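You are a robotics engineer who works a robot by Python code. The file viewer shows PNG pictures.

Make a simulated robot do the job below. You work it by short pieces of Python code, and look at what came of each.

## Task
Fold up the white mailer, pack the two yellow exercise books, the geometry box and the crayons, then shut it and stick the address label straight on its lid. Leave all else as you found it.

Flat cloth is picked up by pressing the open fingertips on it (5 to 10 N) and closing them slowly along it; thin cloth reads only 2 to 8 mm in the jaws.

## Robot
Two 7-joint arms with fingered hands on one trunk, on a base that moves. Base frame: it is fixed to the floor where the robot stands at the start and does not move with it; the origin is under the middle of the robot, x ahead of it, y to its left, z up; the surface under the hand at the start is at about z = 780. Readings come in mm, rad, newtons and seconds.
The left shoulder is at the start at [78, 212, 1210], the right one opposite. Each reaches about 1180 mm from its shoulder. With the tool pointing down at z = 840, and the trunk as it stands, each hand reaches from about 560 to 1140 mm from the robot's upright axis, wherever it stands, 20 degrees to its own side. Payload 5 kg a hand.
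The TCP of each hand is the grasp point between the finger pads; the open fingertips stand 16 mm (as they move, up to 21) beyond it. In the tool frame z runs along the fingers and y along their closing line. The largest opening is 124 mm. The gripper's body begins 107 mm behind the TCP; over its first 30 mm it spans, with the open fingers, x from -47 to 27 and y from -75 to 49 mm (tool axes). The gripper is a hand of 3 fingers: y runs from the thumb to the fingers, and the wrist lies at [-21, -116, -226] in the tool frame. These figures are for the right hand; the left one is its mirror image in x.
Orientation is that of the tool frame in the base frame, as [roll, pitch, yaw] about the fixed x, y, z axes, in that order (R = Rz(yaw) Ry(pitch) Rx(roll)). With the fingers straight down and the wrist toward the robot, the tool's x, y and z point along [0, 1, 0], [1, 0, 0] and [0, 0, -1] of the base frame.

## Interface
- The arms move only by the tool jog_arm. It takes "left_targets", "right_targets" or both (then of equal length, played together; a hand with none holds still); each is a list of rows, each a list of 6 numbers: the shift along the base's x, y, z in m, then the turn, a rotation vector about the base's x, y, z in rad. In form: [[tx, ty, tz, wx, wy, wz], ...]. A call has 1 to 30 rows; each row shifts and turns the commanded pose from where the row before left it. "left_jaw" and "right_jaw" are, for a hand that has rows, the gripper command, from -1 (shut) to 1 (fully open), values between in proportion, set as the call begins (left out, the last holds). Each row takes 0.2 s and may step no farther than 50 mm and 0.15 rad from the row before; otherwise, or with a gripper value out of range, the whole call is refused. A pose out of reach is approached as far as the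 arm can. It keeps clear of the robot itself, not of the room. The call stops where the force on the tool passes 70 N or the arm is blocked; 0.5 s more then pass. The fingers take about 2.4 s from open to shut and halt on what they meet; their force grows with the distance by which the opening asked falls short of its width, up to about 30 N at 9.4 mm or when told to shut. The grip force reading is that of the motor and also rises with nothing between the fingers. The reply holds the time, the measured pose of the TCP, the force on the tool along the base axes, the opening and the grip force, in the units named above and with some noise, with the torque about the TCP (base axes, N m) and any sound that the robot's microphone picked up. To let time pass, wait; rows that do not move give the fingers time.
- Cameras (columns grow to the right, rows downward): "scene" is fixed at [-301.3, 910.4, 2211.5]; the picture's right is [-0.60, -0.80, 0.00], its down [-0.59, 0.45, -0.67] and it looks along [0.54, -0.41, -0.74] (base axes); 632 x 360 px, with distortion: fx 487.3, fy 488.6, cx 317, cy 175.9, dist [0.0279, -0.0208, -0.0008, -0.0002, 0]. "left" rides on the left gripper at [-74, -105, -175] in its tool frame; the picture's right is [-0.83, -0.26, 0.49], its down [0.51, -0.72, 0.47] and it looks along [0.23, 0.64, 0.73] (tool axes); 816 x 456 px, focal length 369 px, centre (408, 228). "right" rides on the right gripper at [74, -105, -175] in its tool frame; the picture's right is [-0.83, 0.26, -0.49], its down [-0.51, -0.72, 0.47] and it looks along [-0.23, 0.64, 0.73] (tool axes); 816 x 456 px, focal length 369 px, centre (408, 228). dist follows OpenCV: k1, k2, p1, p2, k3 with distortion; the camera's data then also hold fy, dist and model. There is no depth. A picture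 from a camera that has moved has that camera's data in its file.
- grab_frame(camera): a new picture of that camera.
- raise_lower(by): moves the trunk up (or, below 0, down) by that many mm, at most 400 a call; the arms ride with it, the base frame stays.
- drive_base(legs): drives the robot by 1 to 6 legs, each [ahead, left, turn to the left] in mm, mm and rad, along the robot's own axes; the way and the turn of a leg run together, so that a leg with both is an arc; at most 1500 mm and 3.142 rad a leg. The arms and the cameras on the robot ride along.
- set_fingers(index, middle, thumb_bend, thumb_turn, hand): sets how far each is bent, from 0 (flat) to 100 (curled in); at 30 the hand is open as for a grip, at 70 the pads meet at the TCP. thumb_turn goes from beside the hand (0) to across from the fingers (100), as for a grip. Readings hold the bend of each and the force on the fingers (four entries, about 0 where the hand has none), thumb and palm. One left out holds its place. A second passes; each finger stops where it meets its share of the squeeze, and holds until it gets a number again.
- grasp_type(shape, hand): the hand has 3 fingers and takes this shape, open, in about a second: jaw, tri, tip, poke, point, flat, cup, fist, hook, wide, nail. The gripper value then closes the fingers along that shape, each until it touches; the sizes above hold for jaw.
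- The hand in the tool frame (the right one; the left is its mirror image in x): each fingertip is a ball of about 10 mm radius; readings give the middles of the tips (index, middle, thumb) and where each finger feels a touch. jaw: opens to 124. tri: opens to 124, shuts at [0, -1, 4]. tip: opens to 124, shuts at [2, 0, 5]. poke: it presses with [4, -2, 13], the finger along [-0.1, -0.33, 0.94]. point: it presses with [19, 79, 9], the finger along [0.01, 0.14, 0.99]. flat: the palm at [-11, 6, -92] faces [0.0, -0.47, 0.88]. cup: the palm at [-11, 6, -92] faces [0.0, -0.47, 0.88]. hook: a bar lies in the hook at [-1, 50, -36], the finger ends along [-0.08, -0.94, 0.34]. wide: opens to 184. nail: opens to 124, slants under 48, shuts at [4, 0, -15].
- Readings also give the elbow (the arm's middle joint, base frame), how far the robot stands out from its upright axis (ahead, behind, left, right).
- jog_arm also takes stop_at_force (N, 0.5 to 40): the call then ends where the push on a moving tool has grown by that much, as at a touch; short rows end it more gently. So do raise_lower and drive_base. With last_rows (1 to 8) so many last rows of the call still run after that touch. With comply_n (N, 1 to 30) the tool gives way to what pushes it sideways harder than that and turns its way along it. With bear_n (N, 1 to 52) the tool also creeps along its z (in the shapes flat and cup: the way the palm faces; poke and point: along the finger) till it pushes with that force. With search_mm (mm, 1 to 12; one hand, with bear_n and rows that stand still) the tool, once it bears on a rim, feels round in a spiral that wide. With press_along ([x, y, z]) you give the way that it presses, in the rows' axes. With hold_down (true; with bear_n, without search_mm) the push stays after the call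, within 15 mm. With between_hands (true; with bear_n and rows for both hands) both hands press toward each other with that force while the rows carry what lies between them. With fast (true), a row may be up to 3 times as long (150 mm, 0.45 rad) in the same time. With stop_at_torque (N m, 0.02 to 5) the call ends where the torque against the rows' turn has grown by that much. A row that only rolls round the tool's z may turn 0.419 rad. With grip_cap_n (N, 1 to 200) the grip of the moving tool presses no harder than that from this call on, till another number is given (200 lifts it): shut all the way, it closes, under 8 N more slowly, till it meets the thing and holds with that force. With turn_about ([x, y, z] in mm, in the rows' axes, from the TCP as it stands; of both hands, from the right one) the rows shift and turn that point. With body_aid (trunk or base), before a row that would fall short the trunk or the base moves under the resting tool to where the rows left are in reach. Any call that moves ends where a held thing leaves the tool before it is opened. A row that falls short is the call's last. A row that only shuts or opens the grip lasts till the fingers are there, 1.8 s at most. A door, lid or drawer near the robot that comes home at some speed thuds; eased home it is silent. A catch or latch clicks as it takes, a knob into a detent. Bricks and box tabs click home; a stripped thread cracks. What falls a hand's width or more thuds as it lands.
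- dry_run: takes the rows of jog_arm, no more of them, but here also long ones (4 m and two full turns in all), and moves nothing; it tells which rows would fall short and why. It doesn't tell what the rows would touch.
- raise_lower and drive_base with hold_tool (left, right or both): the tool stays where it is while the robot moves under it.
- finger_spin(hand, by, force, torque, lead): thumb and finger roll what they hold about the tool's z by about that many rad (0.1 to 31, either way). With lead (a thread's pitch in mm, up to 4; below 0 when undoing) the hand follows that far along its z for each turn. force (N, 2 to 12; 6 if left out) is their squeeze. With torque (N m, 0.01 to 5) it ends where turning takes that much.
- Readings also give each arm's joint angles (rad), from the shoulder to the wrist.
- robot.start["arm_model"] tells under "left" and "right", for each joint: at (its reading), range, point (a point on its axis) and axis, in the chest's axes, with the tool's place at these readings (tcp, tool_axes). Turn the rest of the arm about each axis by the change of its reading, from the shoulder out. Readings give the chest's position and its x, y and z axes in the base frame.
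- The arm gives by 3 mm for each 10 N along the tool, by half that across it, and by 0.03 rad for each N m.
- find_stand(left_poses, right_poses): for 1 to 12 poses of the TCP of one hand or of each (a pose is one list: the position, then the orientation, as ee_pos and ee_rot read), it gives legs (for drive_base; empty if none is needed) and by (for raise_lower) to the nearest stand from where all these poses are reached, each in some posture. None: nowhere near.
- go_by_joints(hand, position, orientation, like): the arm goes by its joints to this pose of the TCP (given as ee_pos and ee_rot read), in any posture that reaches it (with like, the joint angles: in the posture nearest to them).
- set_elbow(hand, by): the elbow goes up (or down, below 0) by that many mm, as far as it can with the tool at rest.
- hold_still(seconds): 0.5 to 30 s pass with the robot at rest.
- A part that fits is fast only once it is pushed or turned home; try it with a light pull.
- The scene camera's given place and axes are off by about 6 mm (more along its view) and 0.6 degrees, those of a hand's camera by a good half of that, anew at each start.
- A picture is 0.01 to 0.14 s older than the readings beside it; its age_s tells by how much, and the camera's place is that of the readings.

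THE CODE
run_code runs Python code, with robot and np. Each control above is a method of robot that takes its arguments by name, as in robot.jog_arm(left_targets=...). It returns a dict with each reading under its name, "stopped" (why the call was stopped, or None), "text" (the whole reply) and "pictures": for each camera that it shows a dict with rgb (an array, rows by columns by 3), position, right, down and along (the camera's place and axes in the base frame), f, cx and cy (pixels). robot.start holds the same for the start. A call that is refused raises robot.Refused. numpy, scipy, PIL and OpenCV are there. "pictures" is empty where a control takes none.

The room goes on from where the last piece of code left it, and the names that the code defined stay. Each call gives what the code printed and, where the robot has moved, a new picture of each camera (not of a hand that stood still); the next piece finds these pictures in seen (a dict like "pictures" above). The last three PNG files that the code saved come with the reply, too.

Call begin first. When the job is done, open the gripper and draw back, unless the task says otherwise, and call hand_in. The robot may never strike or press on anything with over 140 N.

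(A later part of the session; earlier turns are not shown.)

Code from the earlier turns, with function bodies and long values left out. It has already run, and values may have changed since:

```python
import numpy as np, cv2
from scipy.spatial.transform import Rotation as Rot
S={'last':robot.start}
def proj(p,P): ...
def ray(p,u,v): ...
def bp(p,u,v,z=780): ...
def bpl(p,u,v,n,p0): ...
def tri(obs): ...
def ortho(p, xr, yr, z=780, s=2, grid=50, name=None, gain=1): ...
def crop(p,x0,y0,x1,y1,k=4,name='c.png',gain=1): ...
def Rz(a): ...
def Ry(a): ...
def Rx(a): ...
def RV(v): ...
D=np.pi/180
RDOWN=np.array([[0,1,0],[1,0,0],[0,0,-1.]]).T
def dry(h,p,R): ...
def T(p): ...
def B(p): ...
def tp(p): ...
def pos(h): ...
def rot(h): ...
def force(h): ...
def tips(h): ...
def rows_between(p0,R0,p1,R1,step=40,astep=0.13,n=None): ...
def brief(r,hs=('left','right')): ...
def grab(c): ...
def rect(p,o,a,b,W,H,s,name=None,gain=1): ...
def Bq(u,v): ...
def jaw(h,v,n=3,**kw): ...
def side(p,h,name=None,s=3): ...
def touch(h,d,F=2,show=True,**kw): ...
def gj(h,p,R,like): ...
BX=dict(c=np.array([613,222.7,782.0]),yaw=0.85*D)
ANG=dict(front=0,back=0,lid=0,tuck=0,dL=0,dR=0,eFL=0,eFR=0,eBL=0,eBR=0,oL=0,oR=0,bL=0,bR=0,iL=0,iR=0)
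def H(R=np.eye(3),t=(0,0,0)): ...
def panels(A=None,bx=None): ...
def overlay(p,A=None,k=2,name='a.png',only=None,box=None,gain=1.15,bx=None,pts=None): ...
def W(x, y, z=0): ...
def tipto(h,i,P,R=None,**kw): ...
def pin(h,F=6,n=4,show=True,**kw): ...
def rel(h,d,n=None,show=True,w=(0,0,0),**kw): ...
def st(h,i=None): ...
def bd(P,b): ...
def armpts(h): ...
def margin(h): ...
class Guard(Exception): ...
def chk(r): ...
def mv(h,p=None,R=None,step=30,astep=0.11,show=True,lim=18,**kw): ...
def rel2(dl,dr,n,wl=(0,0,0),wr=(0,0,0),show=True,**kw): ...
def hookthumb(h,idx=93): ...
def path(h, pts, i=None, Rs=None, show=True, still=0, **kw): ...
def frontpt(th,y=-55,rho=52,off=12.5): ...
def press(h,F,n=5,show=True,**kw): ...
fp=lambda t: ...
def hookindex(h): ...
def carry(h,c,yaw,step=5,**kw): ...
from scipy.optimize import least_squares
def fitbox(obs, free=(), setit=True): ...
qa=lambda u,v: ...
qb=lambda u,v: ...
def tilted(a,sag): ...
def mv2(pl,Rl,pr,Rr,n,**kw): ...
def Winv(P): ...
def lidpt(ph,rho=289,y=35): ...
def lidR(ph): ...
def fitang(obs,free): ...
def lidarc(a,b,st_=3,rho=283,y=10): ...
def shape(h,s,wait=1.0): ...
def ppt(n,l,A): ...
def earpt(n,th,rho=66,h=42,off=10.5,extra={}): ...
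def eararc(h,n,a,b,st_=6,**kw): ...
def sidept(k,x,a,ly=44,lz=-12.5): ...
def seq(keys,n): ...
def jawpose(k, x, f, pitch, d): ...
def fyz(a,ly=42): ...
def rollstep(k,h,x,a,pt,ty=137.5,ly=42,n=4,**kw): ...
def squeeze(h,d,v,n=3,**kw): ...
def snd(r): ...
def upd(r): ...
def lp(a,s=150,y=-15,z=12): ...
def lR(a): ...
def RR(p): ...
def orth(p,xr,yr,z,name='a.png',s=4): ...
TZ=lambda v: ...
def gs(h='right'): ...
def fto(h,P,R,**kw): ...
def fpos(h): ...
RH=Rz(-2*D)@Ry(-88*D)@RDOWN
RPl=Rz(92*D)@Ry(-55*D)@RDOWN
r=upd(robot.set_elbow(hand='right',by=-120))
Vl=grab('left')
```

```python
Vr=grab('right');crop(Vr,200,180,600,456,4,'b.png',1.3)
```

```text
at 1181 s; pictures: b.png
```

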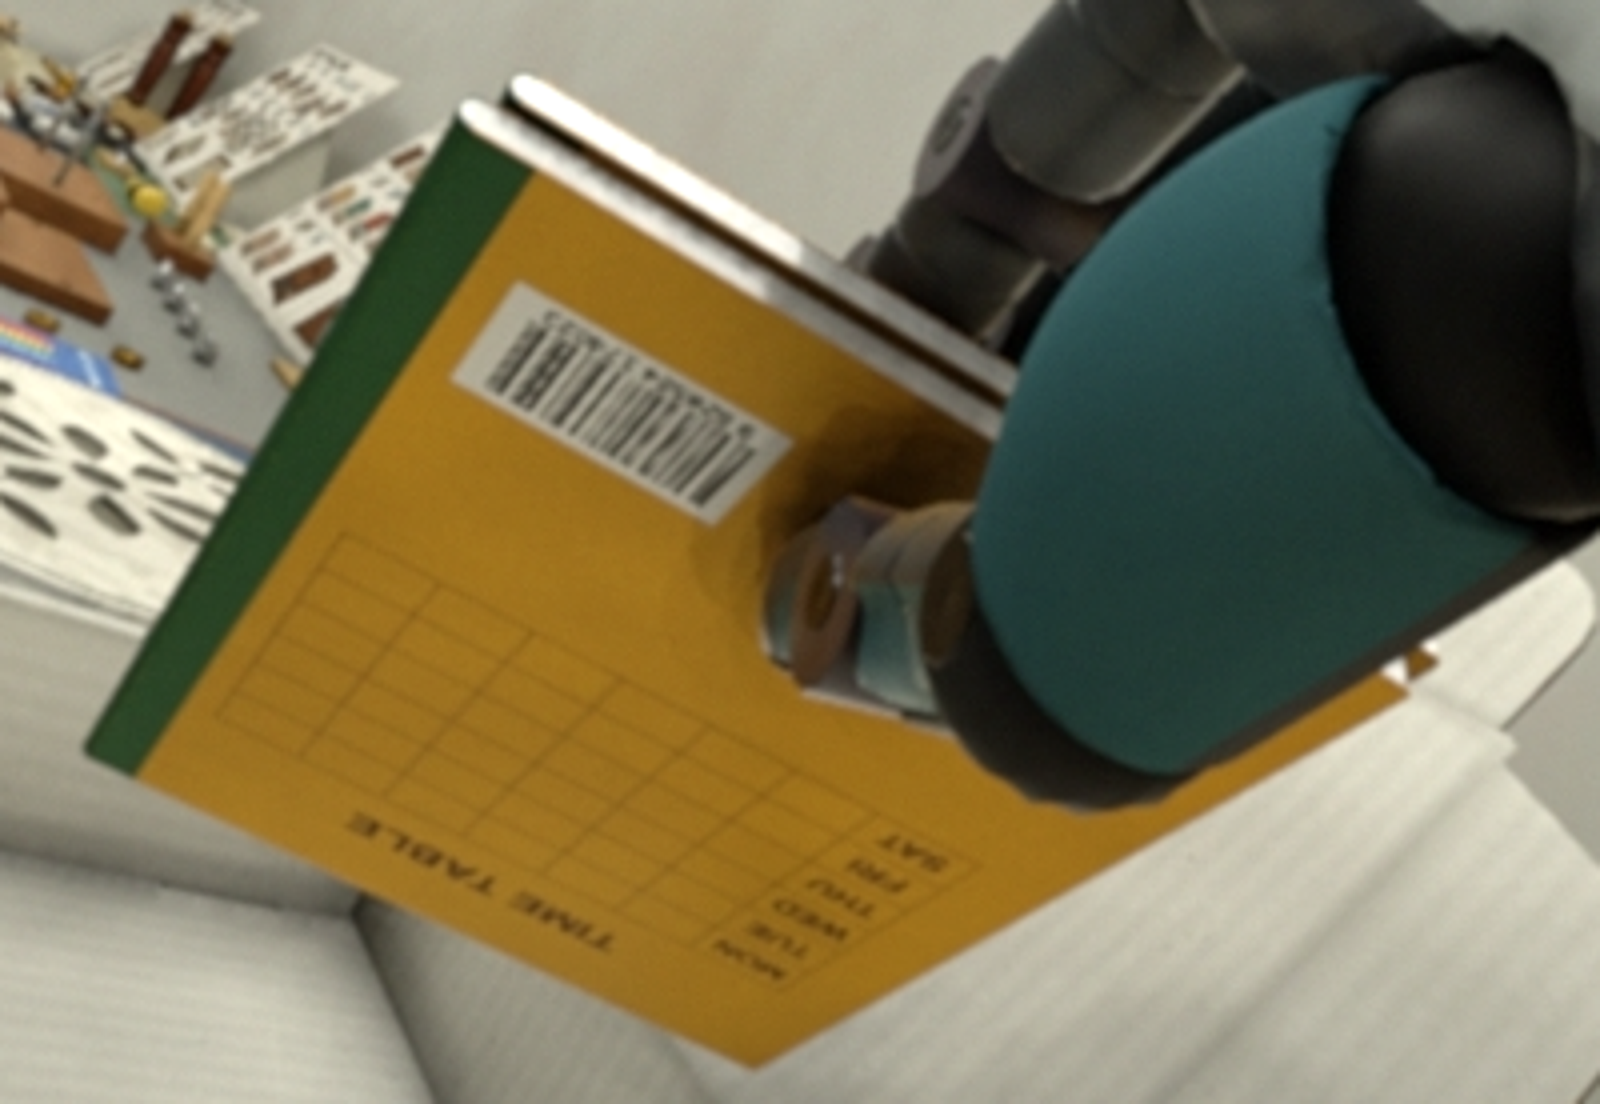

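```python
def fitrect(p,uv,L,Wd,R0,t0,h='right'):
    # rectangle corners in its own frame (x along the length, y across); returns pose in the tool frame
    loc=np.array([(0,Wd/2,0),(L,Wd/2,0),(L,-Wd/2,0),(0,-Wd/2,0)],float)
    def un(x): return Rot.from_rotvec(x[:3]).as_matrix()@R0,t0+x[3:]
    def res(x):
        R,t=un(x); P=pos(h)+(loc@R.T+t)@rot(h).T
        return (proj(p,P)-uv).ravel()
    s=least_squares(res,np.zeros(6)); R,t=un(s.x); print('res',np.abs(s.fun).max().round(2),'rv',(s.x[:3]/D).round(1),'t',t.round(1)); return R,t,loc
uv=np.array([(458,125),(85,750),(755,1070),(1410,690)])/4+[200,180]-0.4
R0=np.array([[0,1,0],[0,0,1],[1,0,0]],float)  # columns: book x=tool z, book y=tool x, book z=tool y
Rb,tb,loc=fitrect(Vr,uv,182,150,R0,np.array([0,-8,-28.]))
def bookw(): return pos('right')+(loc@Rb.T+tb)@rot('right').T
print(bookw().round(1)); print((rot('right')@Rb).round(3))
```

```text
res 0.69 rv [13.  -0.7  1.5] t [ -0.8  -0.7 -30.7]
[[ 448.3  177.6 1002.1]
 [ 490.7  291.9  867. ]
 [ 630.5  237.7  865. ]
 [ 588.1  123.4 1000.1]]
[[ 0.233 -0.932  0.277]
 [ 0.628  0.361  0.689]
 [-0.742  0.013  0.67 ]]
at 1181 s; pictures: none, as the robot has not moved
```

```python
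BX['c']=np.array([546.5,292.5,782.]);BX['yaw']=1.7*D
def bookpose(foot,inc):
    Rw=Rz(90*D+BX['yaw'])@Ry(inc*D)   # book x points along +y and down
    Rt=Rw@Rb.T
    return W(*foot)-Rt@(Rb@np.array([182,0,0.])+tb),Rt
p,R=bookpose((3,55,85),47); mv('right',p,R,step=15,astep=0.06); gs()
p,R=bookpose((3,78,30),46); mv('right',p,R,step=10,astep=0.06,stop_at_force=3); gs()
Vl=grab('left');overlay(Vl,ANG,2,'a.png',pts=list(bookw()));Vr=grab('right');overlay(Vr,ANG,2,'b.png',pts=list(bookw()))
```

```text
t=1183.4 stopped=None
 right: p=[547.6 250.9 983.7] rv=[ 44.7 -43.5  85.2] F=[-0.4  0.3 -2. ] w=3.9 gf=19.9 ff=[13.6, 4.8, 0.1, 0.0, 19.7, 0.0] elb=[ 160. -137. 1006.]
  ! right_touch: [[7.7, 2.8, 4.0], [-15.6, 2.7, 3.7], [-0.8, -9.1, 5.0]]
   margin 150 table
w=3.9 gf=19.9 F=[-0.4  0.3 -2. ] ff=[13.6, 4.8, 0.1, 0.0, 19.7, 0.0] tips=[[7.9, 8.9, 5.5], [-16.2, 10.2, 5.2], [-1.4, -16.1, 2.7]] touch=[[7.7, 2.8, 4.0], [-15.6, 2.7, 3.7], [-0.8, -9.1, 5.0]] z=[987.9 989.5 968.8] 
t=1186.4 stopped=None
 right: p=[549.8 267.9 925.4] rv=[ 45.7 -43.9  84.9] F=[ 0.7  0.4 -1.8] w=3.9 gf=20.2 ff=[13.6, 4.9, 0.0, 0.0, 19.9, 0.0] elb=[ 164. -109.  985.]
  ! right_touch: [[8.3, 3.1, 4.1], [-15.5, 3.1, 3.5], [-0.7, -9.1, 5.1]]
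   margin 100 table
w=3.9 gf=20.2 F=[ 0.7  0.4 -1.8] ff=[13.6, 4.9, 0.0, 0.0, 19.9, 0.0] tips=[[7.9, 8.9, 5.5], [-16.2, 10.2, 5.2], [-1.4, -16.1, 2.7]] touch=[[8.3, 3.1, 4.1], [-15.5, 3.1, 3.5], [-0.7, -9.1, 5.1]] z=[929.8 931.3 910.4]
at 1187 s; pictures: scene, right, a.png, b.png
```

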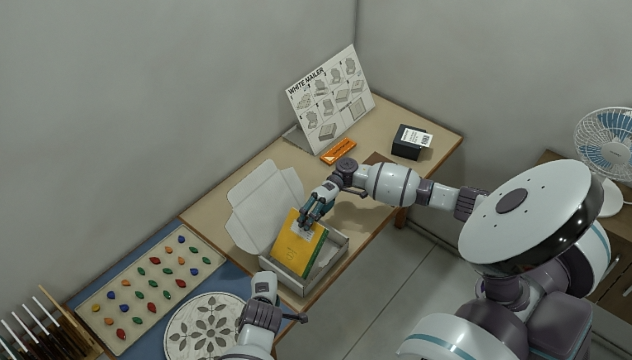

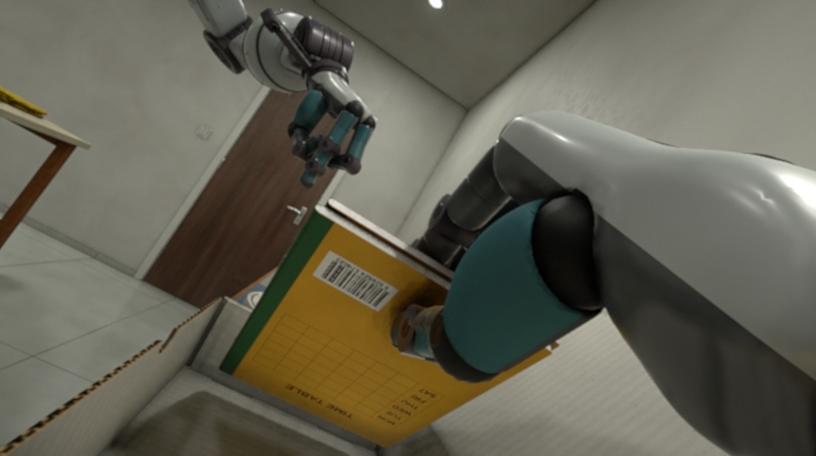

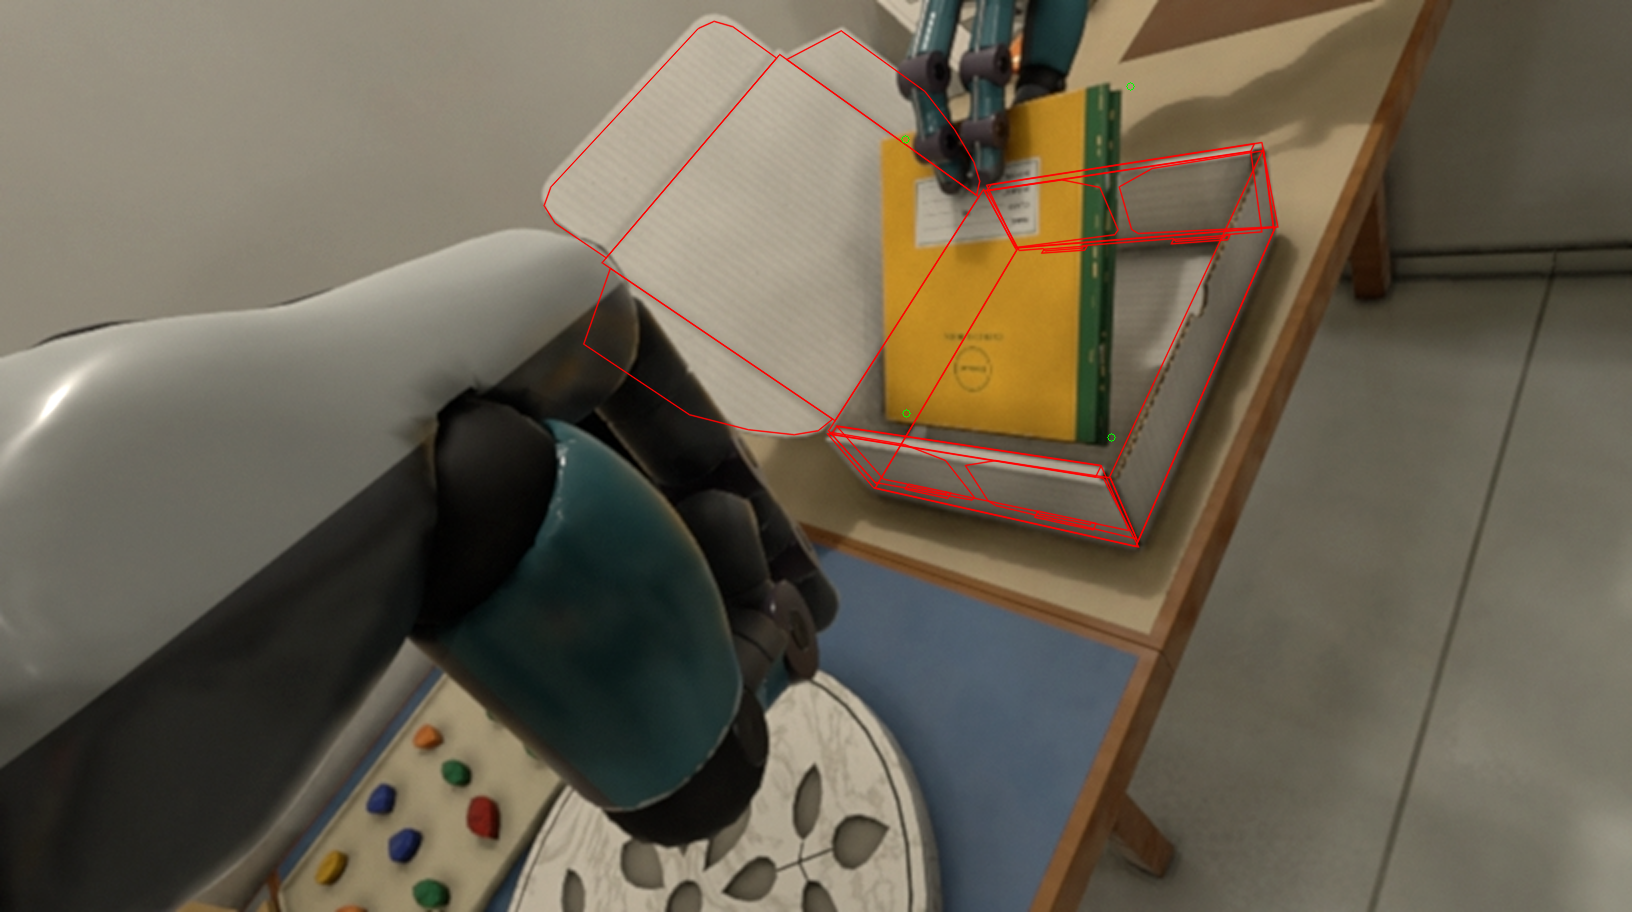

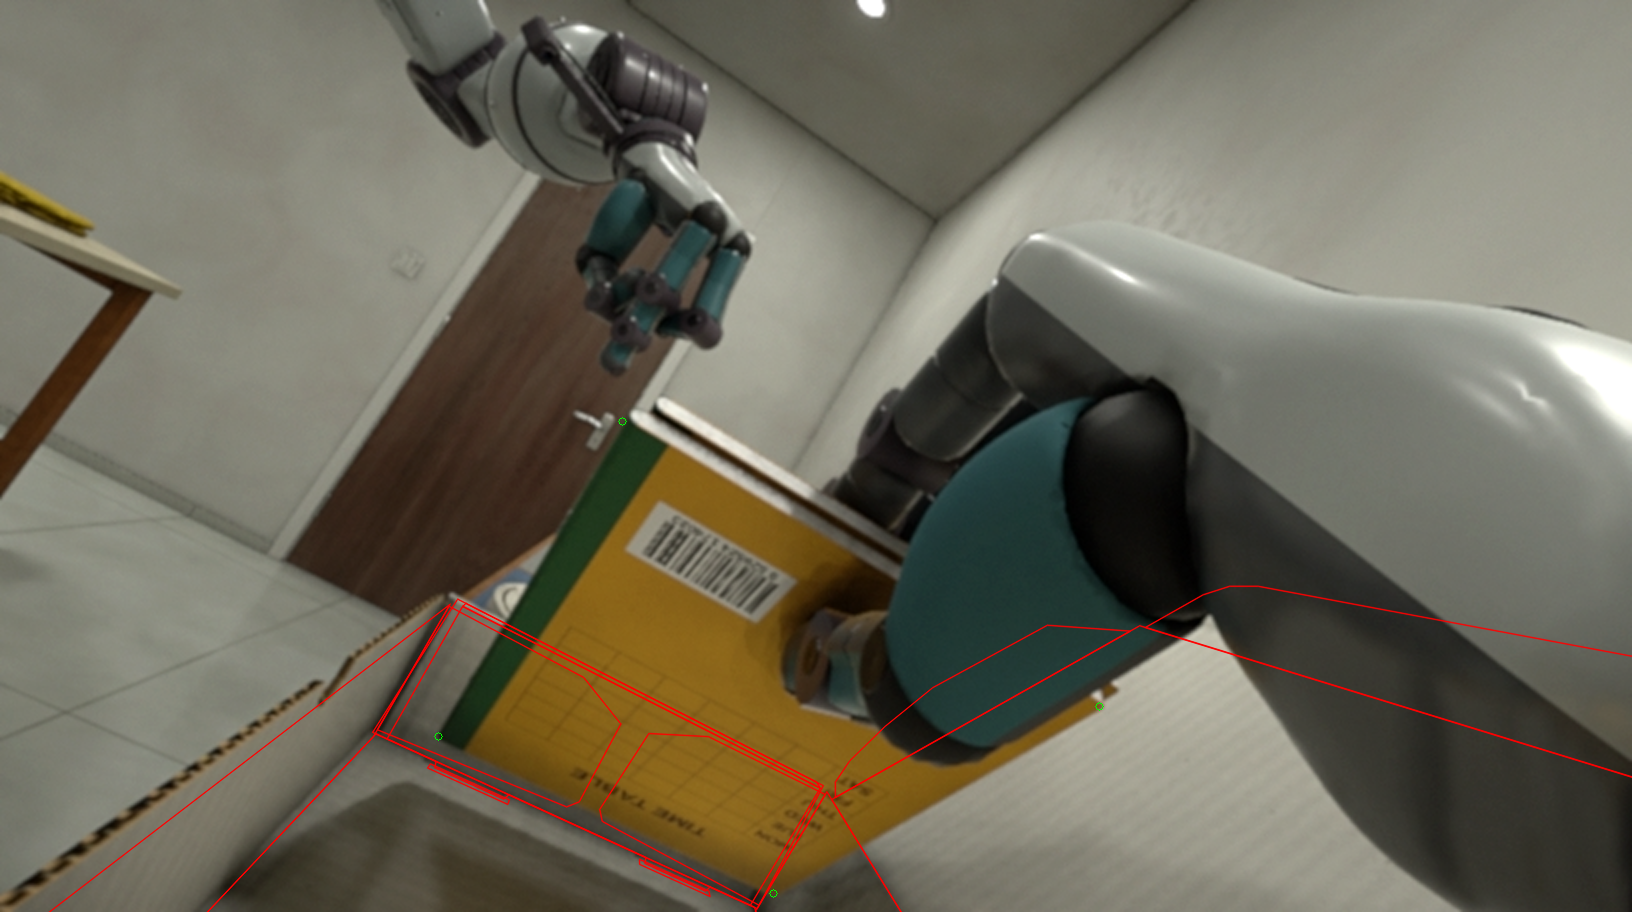

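```python
p,R=bookpose((0,78,8),45); mv('right',p,R,step=6,astep=0.03,show=False); gs(); print(T(S['last']['right_ft_torque']))
p,R=bookpose((0,78,-2),45); mv('right',p,R,step=3,astep=0.03,show=False); gs(); print(T(S['last']['right_ft_torque']))
r=jaw('right',-1,n=2,grip_cap_n=4); gs()
for v in (-0.7,-0.5,-0.3):
    r=jaw('right',v,n=3); gs()
Vl=grab('left');overlay(Vl,ANG,2,'a.png',pts=list(bookw()))
```

```text
w=3.9 gf=20.0 F=[-0.1 -0.3 -1.5] ff=[13.7, 4.9, 0.0, 0.1, 19.8, 0.0] tips=[[7.9, 8.9, 5.5], [-16.2, 10.2, 5.2], [-1.4, -16.1, 2.7]] touch=[[8.0, 2.7, 3.9], [-15.7, 3.4, 3.1], [-1.3, -9.2, 4.8]] z=[906.8 908.5 887.4] 
[-0.08464215 -0.01164929  0.01      ]
w=3.7 gf=20.3 F=[ 0.3 -0.1 -0.6] ff=[13.5, 5.1, 0.0, 0.0, 19.7, 0.0] tips=[[7.9, 8.9, 5.5], [-16.2, 10.2, 5.2], [-1.4, -16.1, 2.7]] touch=[[8.5, 2.5, 3.5], [-15.7, 2.6, 3.3], [-1.2, -8.3, 4.8]] z=[900.9 902.4 881.2] 
[-0.03366739 -0.01290375  0.        ]
w=4.4 gf=4.4 F=[-0.7 -0.6 -1.2] ff=[3.0, 0.9, 0.0, 0.0, 5.0, 0.1] tips=[[8.1, 10.4, 5.9], [-15.6, 11.3, 4.8], [-0.4, -18.9, 4.3]] touch=[[9.8, 2.0, 3.9], [-16.1, 2.3, 2.7], [-0.8, -9.1, 5.2]] z=[901.7 903.2 877.7] 
w=23.9 gf=0.0 F=[ 0.7 -0.7 -1.2] ff=[0.0, 0.1, 0.0, 0.1, 0.8, 0.0] tips=[[7.0, 19.0, 5.2], [-15.0, 17.9, 3.7], [-0.3, -24.1, 3.0]] touch=[None, None, [-0.6, -13.7, 5.1]] z=[909.2 909.2 873.7] 
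w=34.5 gf=0.1 F=[-0.4 -0.4 -1. ] ff=[0.0, 0.1, 0.0, 0.0, 0.9, 0.0] tips=[[8.1, 24.7, 5.1], [-15.0, 25.7, 3.9], [0.3, -31.7, 3.8]] touch=[None, None, [0.3, -20.5, 5.6]] z=[914.1 915.8 866.9] 
w=47.9 gf=0.1 F=[ 0.   0.  -0.3] ff=[0.0, 0.1, 0.0, 0.0, 0.9, 0.0] tips=[[8.3, 31.6, 4.7], [-16.1, 31.0, 5.0], [-0.1, -36.3, 3.1]] touch=[None, None, [0.1, -26.9, 4.2]] z=[920.2 919.8 863.4]
at 1195 s; pictures: scene, right, a.png
```

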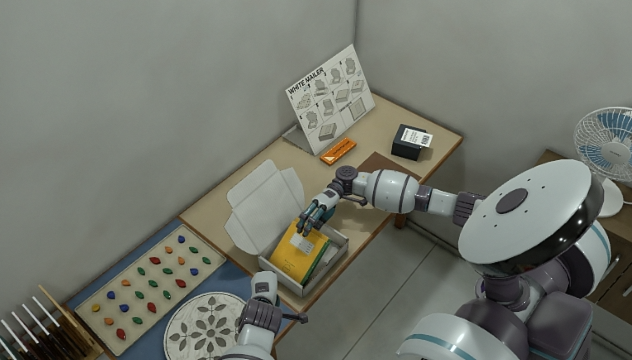

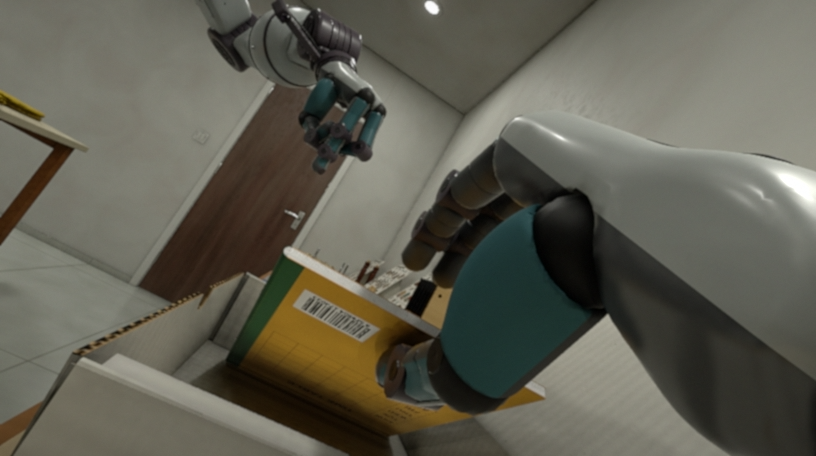

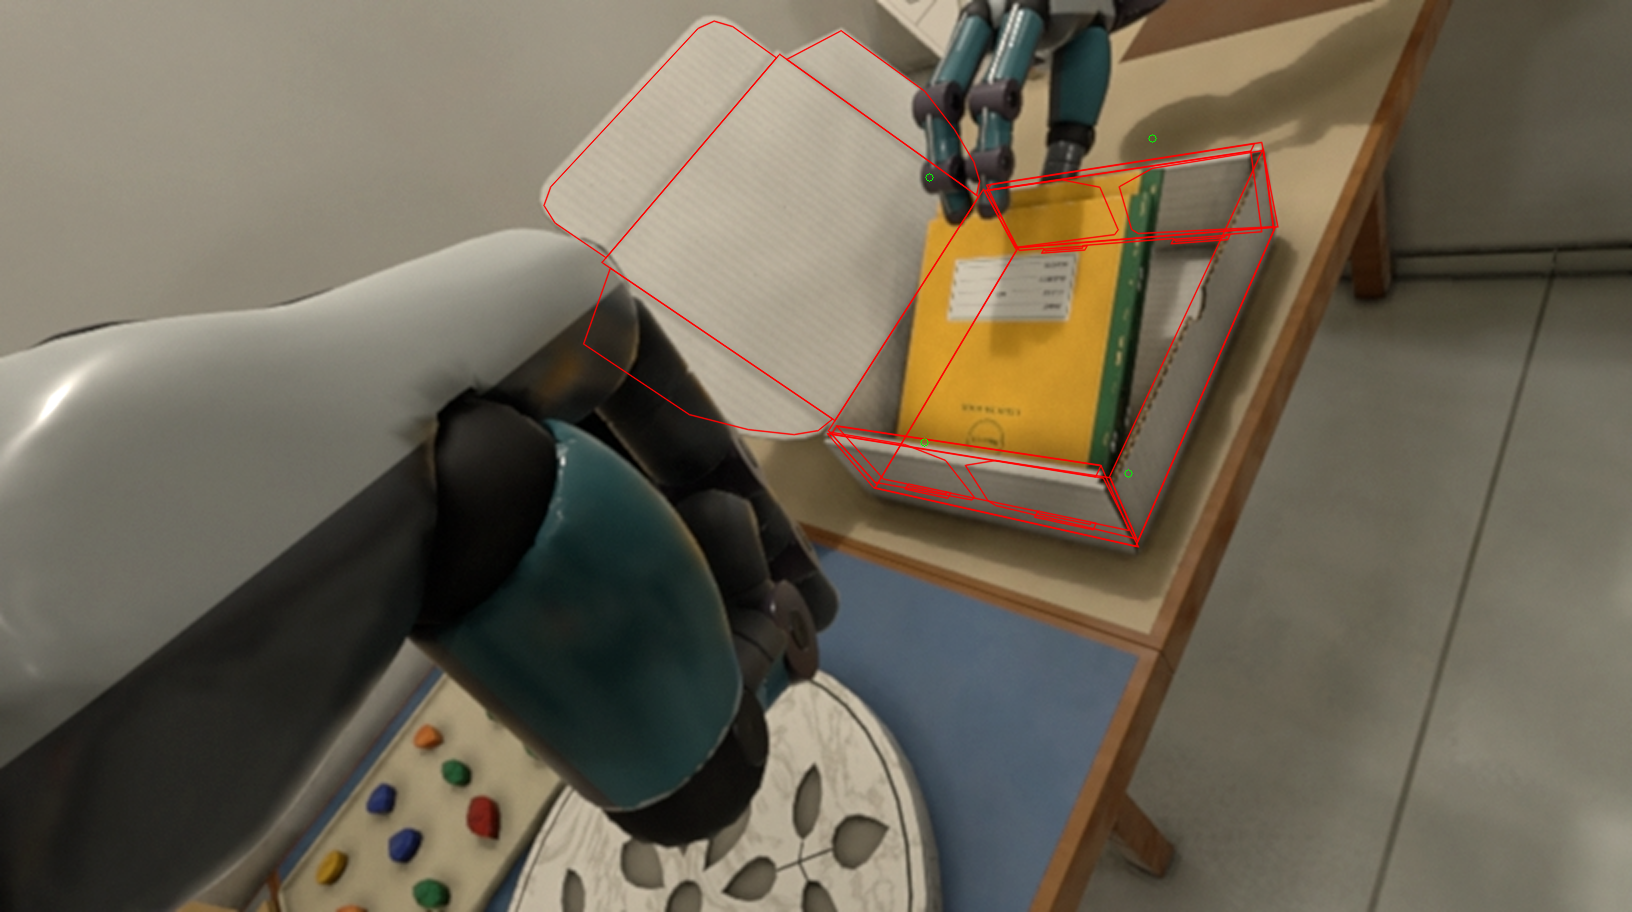

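```python
Vr=grab('right')
print([Winv(bp(Vr,u,v,783.5)).round(1) for u,v in [(227,363),(397,434)]])
print(Winv(tips('right')[2]).round(1))
for v in (0.0,0.3,0.6):
    r=jaw('right',v,n=3); gs(); print(Winv(tips('right')[2]).round(1))
    if force('right')[2]>2: break
Vl=grab('left');overlay(Vl,ANG,2,'a.png',only=['floor'])
```

```text
[array([-72.1,  95.7,   1.5]), array([ 93.6, 114.4,   1.5])]
[ -0.8 -38.9  81.4]
w=65.7 gf=0.1 F=[ 0.8 -0.3 -1.4] ff=[0.0, 0.0, 0.1, 0.1, 0.9, 0.0] tips=[[8.4, 39.4, 5.6], [-15.2, 39.6, 4.6], [-0.1, -45.6, 4.3]] touch=[None, None, [0.7, -35.4, 4.4]] z=[926.4 927.3 854.9] 
[ -0.7 -42.8  72.9]
w=84.1 gf=0.1 F=[-0.1 -0.4 -1.2] ff=[0.0, 0.0, 0.0, 0.0, 0.8, 0.0] tips=[[8.5, 50.2, 4.9], [-15.4, 50.8, 5.1], [0.8, -55.8, 3.5]] touch=[None, None, [0.1, -45.3, 1.3]] z=[935.9 936.5 846.6] 
[ -1.4 -48.9  64.6]
w=103.4 gf=0.1 F=[ 0.3  0.3 -1. ] ff=[0.0, 0.0, 0.1, 0.1, 0.9, 0.1] tips=[[8.3, 59.7, 4.4], [-15.9, 59.0, 5.5], [-0.4, -62.9, 3.4]] touch=[None, None, [0.6, -49.8, -18.0]] z=[944.4 943.5 840.5] 
[ -0.1 -52.5  58.5]
at 1199 s; pictures: scene, right, a.png
```

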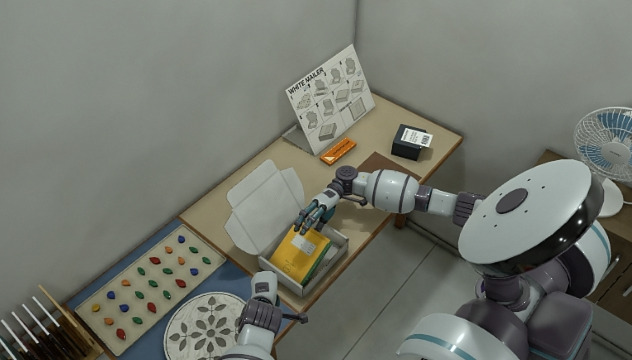

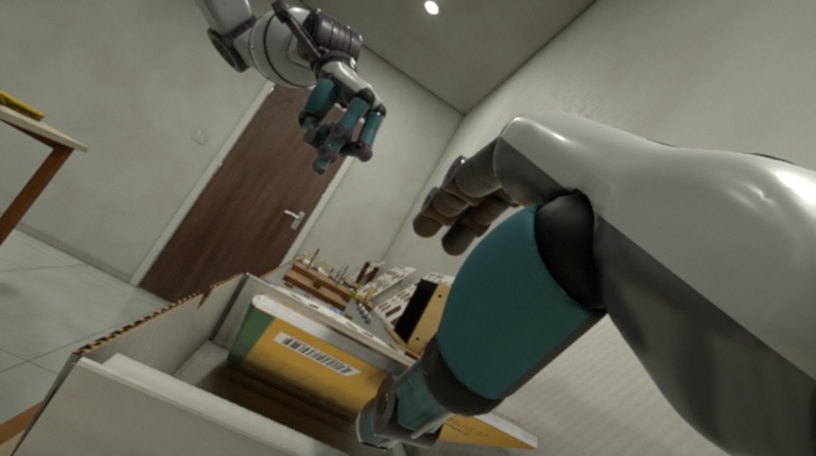

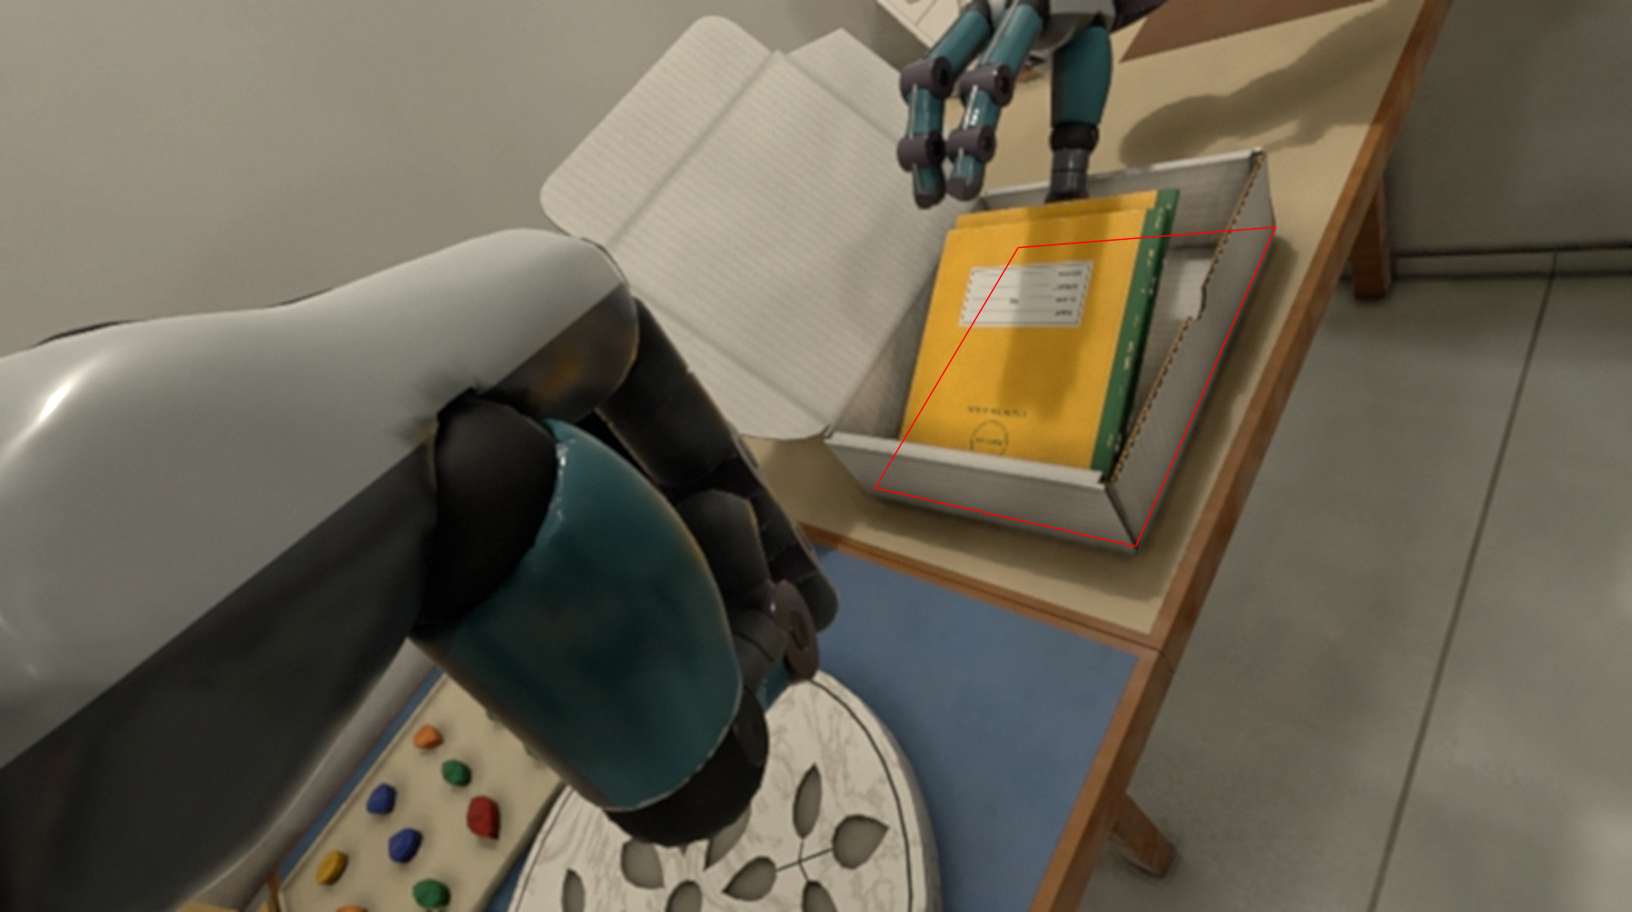

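```python
Rc=Rz(90*D+BX['yaw'])@Ry(-50*D)@RDOWN
tipto('right',2,W(0,-62,46),Rc,step=4,astep=0.03,stop_at_force=2.5,show=False); gs(); print(Winv(tips('right')[2]).round(1))
tipto('right',2,W(0,-72,40),Rc,step=3,astep=0.03,stop_at_force=2.5,show=False); gs(); print(Winv(tips('right')[2]).round(1))
tipto('right',2,W(0,-86,42),Rc,step=3,astep=0.03,stop_at_force=2.5,show=False); gs(); print(Winv(tips('right')[2]).round(1))
Vl=grab('left');overlay(Vl,ANG,2,'a.png',only=['floor'])
```

```text
w=103.8 gf=0.0 F=[ 0.3 -1.5 -1.2] ff=[0.0, 0.0, 0.0, 0.0, 1.1, 0.0] tips=[[8.3, 59.7, 4.4], [-15.9, 59.0, 5.5], [0.0, -64.6, 4.4]] touch=[None, None, [1.0, -53.9, -13.5]] z=[921.4 920.2 826.4] 
[  0.3 -64.5  44.4]
w=102.7 gf=0.0 F=[ 0.7  0.4 -0.6] ff=[0.1, 0.1, 0.0, 0.0, 0.9, 0.0] tips=[[8.3, 59.7, 4.4], [-15.9, 59.0, 5.5], [-0.2, -62.7, 3.9]] touch=[None, None, [1.0, -53.7, -8.7]] z=[917.7 916.4 824.5] 
[ -0.3 -70.2  42.5]
w=102.1 gf=0.2 F=[ 0.1 -0.6  0.3] ff=[0.0, 0.0, 0.0, 0.0, 1.6, 0.0] tips=[[8.3, 59.7, 4.4], [-15.9, 59.0, 5.5], [0.7, -62.8, 3.7]] touch=[None, None, [1.7, -53.8, -6.8]] z=[916.5 915.2 823.5] stopped in row 6 (right hand): the force on the tool changed by as much as was asked; the commanded pose now lies on the row's line, as far along as the tool got
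[ -1.2 -82.1  41.5]
at 1204 s; pictures: scene, right, a.png
```

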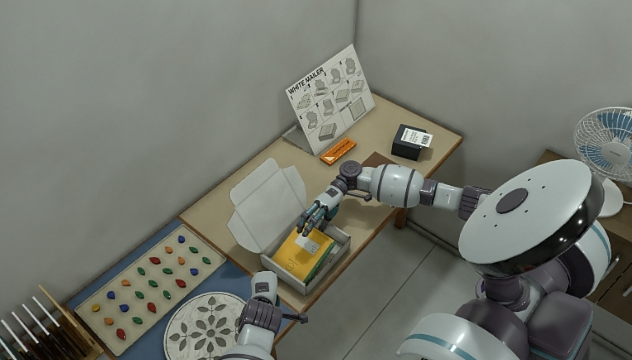

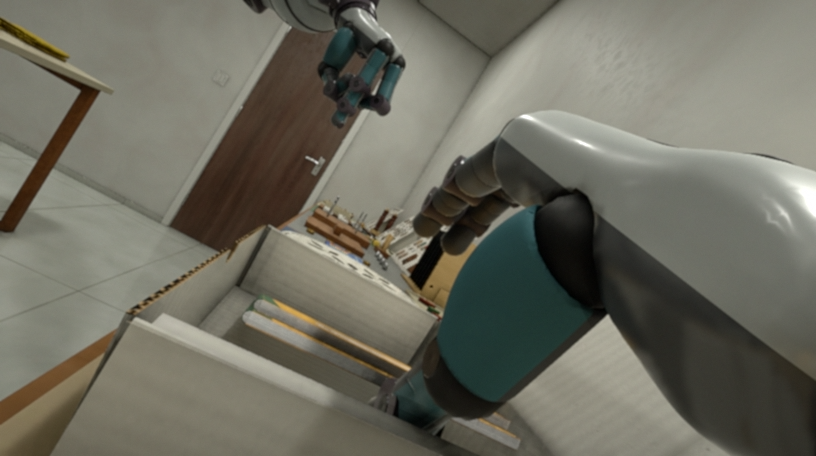

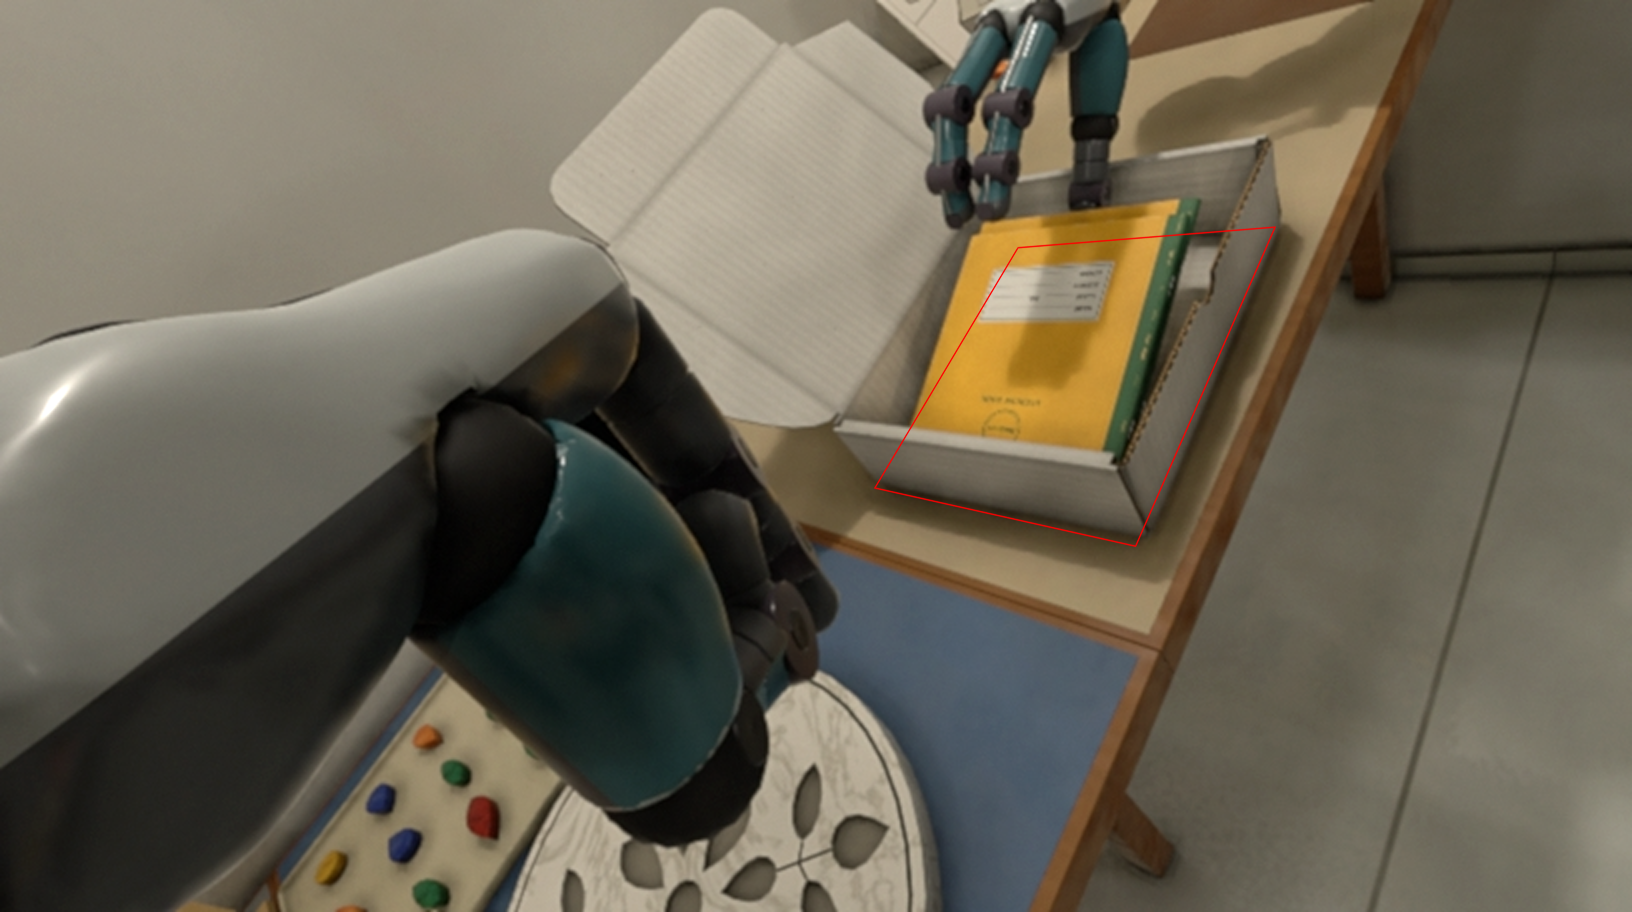

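```python
BX['c']=BX['c']+np.array([-1,-10,0])
pts=[W(0,y,z) for y,z in zip(np.linspace(-72,-89,13)[1:],np.linspace(41.5,35,13)[1:])]
Rs=[Rz(90*D+BX['yaw'])@Ry(p*D)@RDOWN for p in np.linspace(-50,-16,13)[1:]]
for j in range(0,12,3):
    path('right',pts[j:j+3],i=2,Rs=Rs[j:j+3],still=1,show=False); gs()
Vl=grab('left');overlay(Vl,ANG,2,'a.png',only=['floor'])
```

```text
w=104.4 gf=0.2 F=[-0.5 -0.3 -1.4] ff=[0.0, 0.0, 0.1, 0.1, 1.0, 0.1] tips=[[8.3, 59.7, 4.4], [-15.9, 59.0, 5.5], [0.7, -62.8, 3.7]] touch=[None, None, [0.6, -52.8, -5.5]] z=[902.6 901.4 821.6] 
w=100.0 gf=0.0 F=[ 0.3  1.2 -0.3] ff=[0.1, 0.0, 0.0, 0.0, 2.6, 0.1] tips=[[8.3, 59.7, 4.4], [-15.9, 59.0, 5.5], [-0.2, -62.4, 3.4]] touch=[None, None, [0.6, -74.4, -32.0]] z=[887.1 885.9 821. ] 
w=102.1 gf=0.2 F=[-0.   0.3  0.7] ff=[0.1, 0.0, 0.0, 0.0, 0.0, 0.1] tips=[[8.3, 59.7, 4.4], [-15.9, 59.0, 5.5], [0.7, -62.5, 4.6]] touch=None z=[867.4 866.1 816.7] 
w=100.9 gf=0.0 F=[-0.7 -0.7 -0.3] ff=[0.0, 0.0, 0.0, 0.0, 0.1, 0.0] tips=[[8.3, 59.7, 4.4], [-15.9, 59.0, 5.5], [-0.1, -60.8, 4.6]] touch=None z=[852.2 850.9 818.5]
at 1208 s; pictures: scene, right, a.png
```

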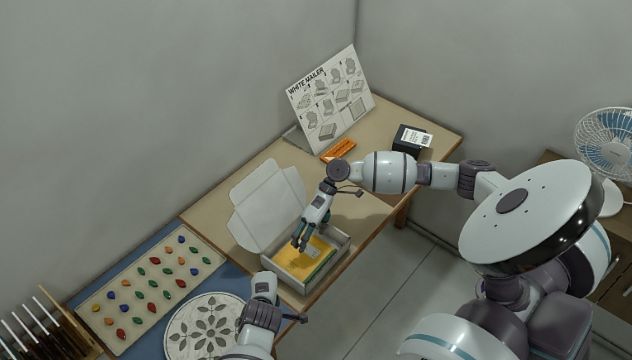

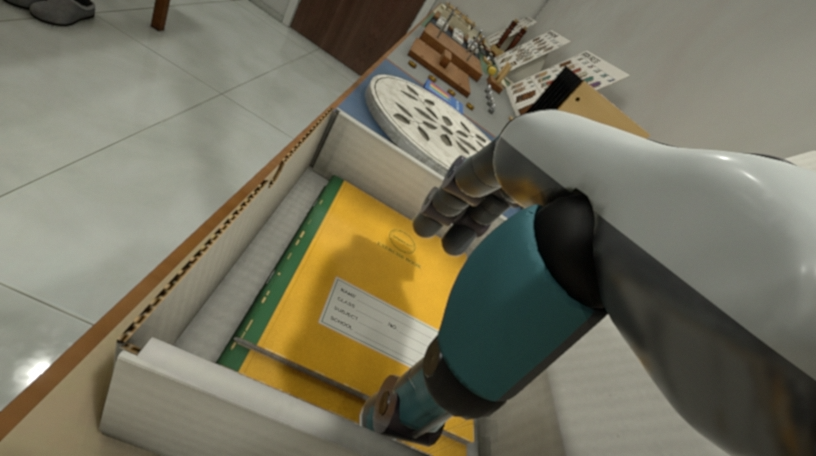

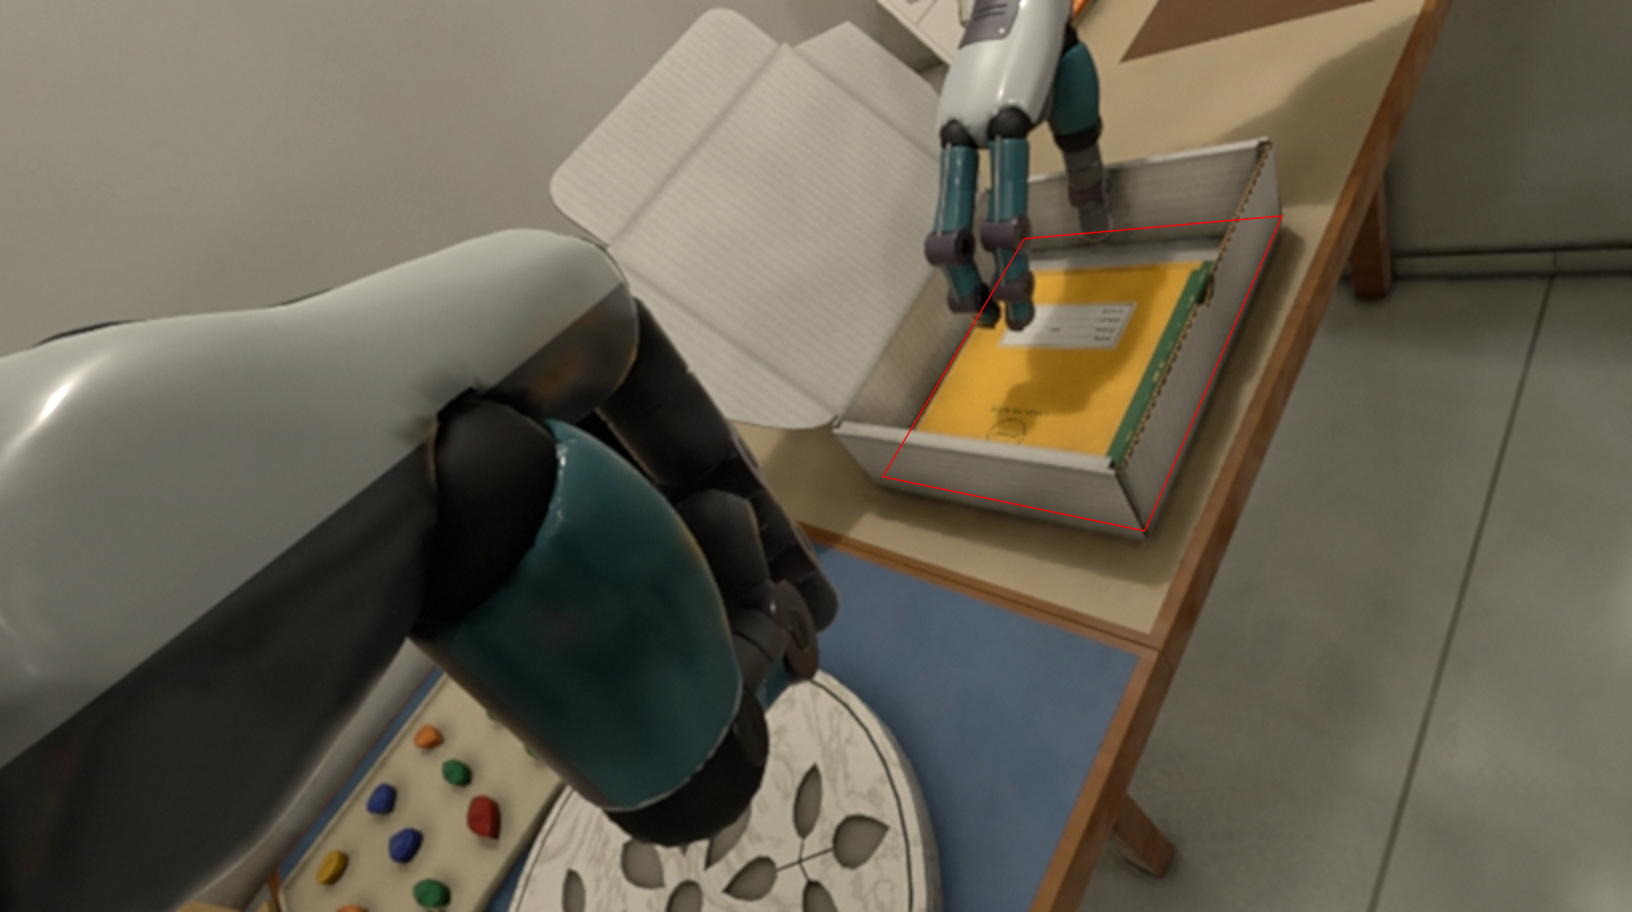

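```python
rel('right',(0,6,0),n=2,show=False); rel('right',(0,0,70),n=4,show=False)
r=jaw('right',-0.3,n=3)
mv('right',(560,230,930),Rz(45*D)@RDOWN)
Vr=grab('right');overlay(Vr,ANG,2,'b.png',only=['floor','front','back','iL','iR','oL','oR']);ortho(Vr,(430,670),(150,420),795.5,4,20,'a.png',1.1)
```

```text
t=1215.0 stopped=None
 right: p=[562.2 228.4 928.2] rv=[-0.1  0.2 45.1] F=[-1.   1.1 -0.4] w=42.7 gf=0.1 ff=[0.0, 0.1, 0.0, 0.0, 0.0, 0.0] elb=[157. -86. 964.]
   margin 213 cabinet
at 1215 s; pictures: scene, right, b.png, a.png
```

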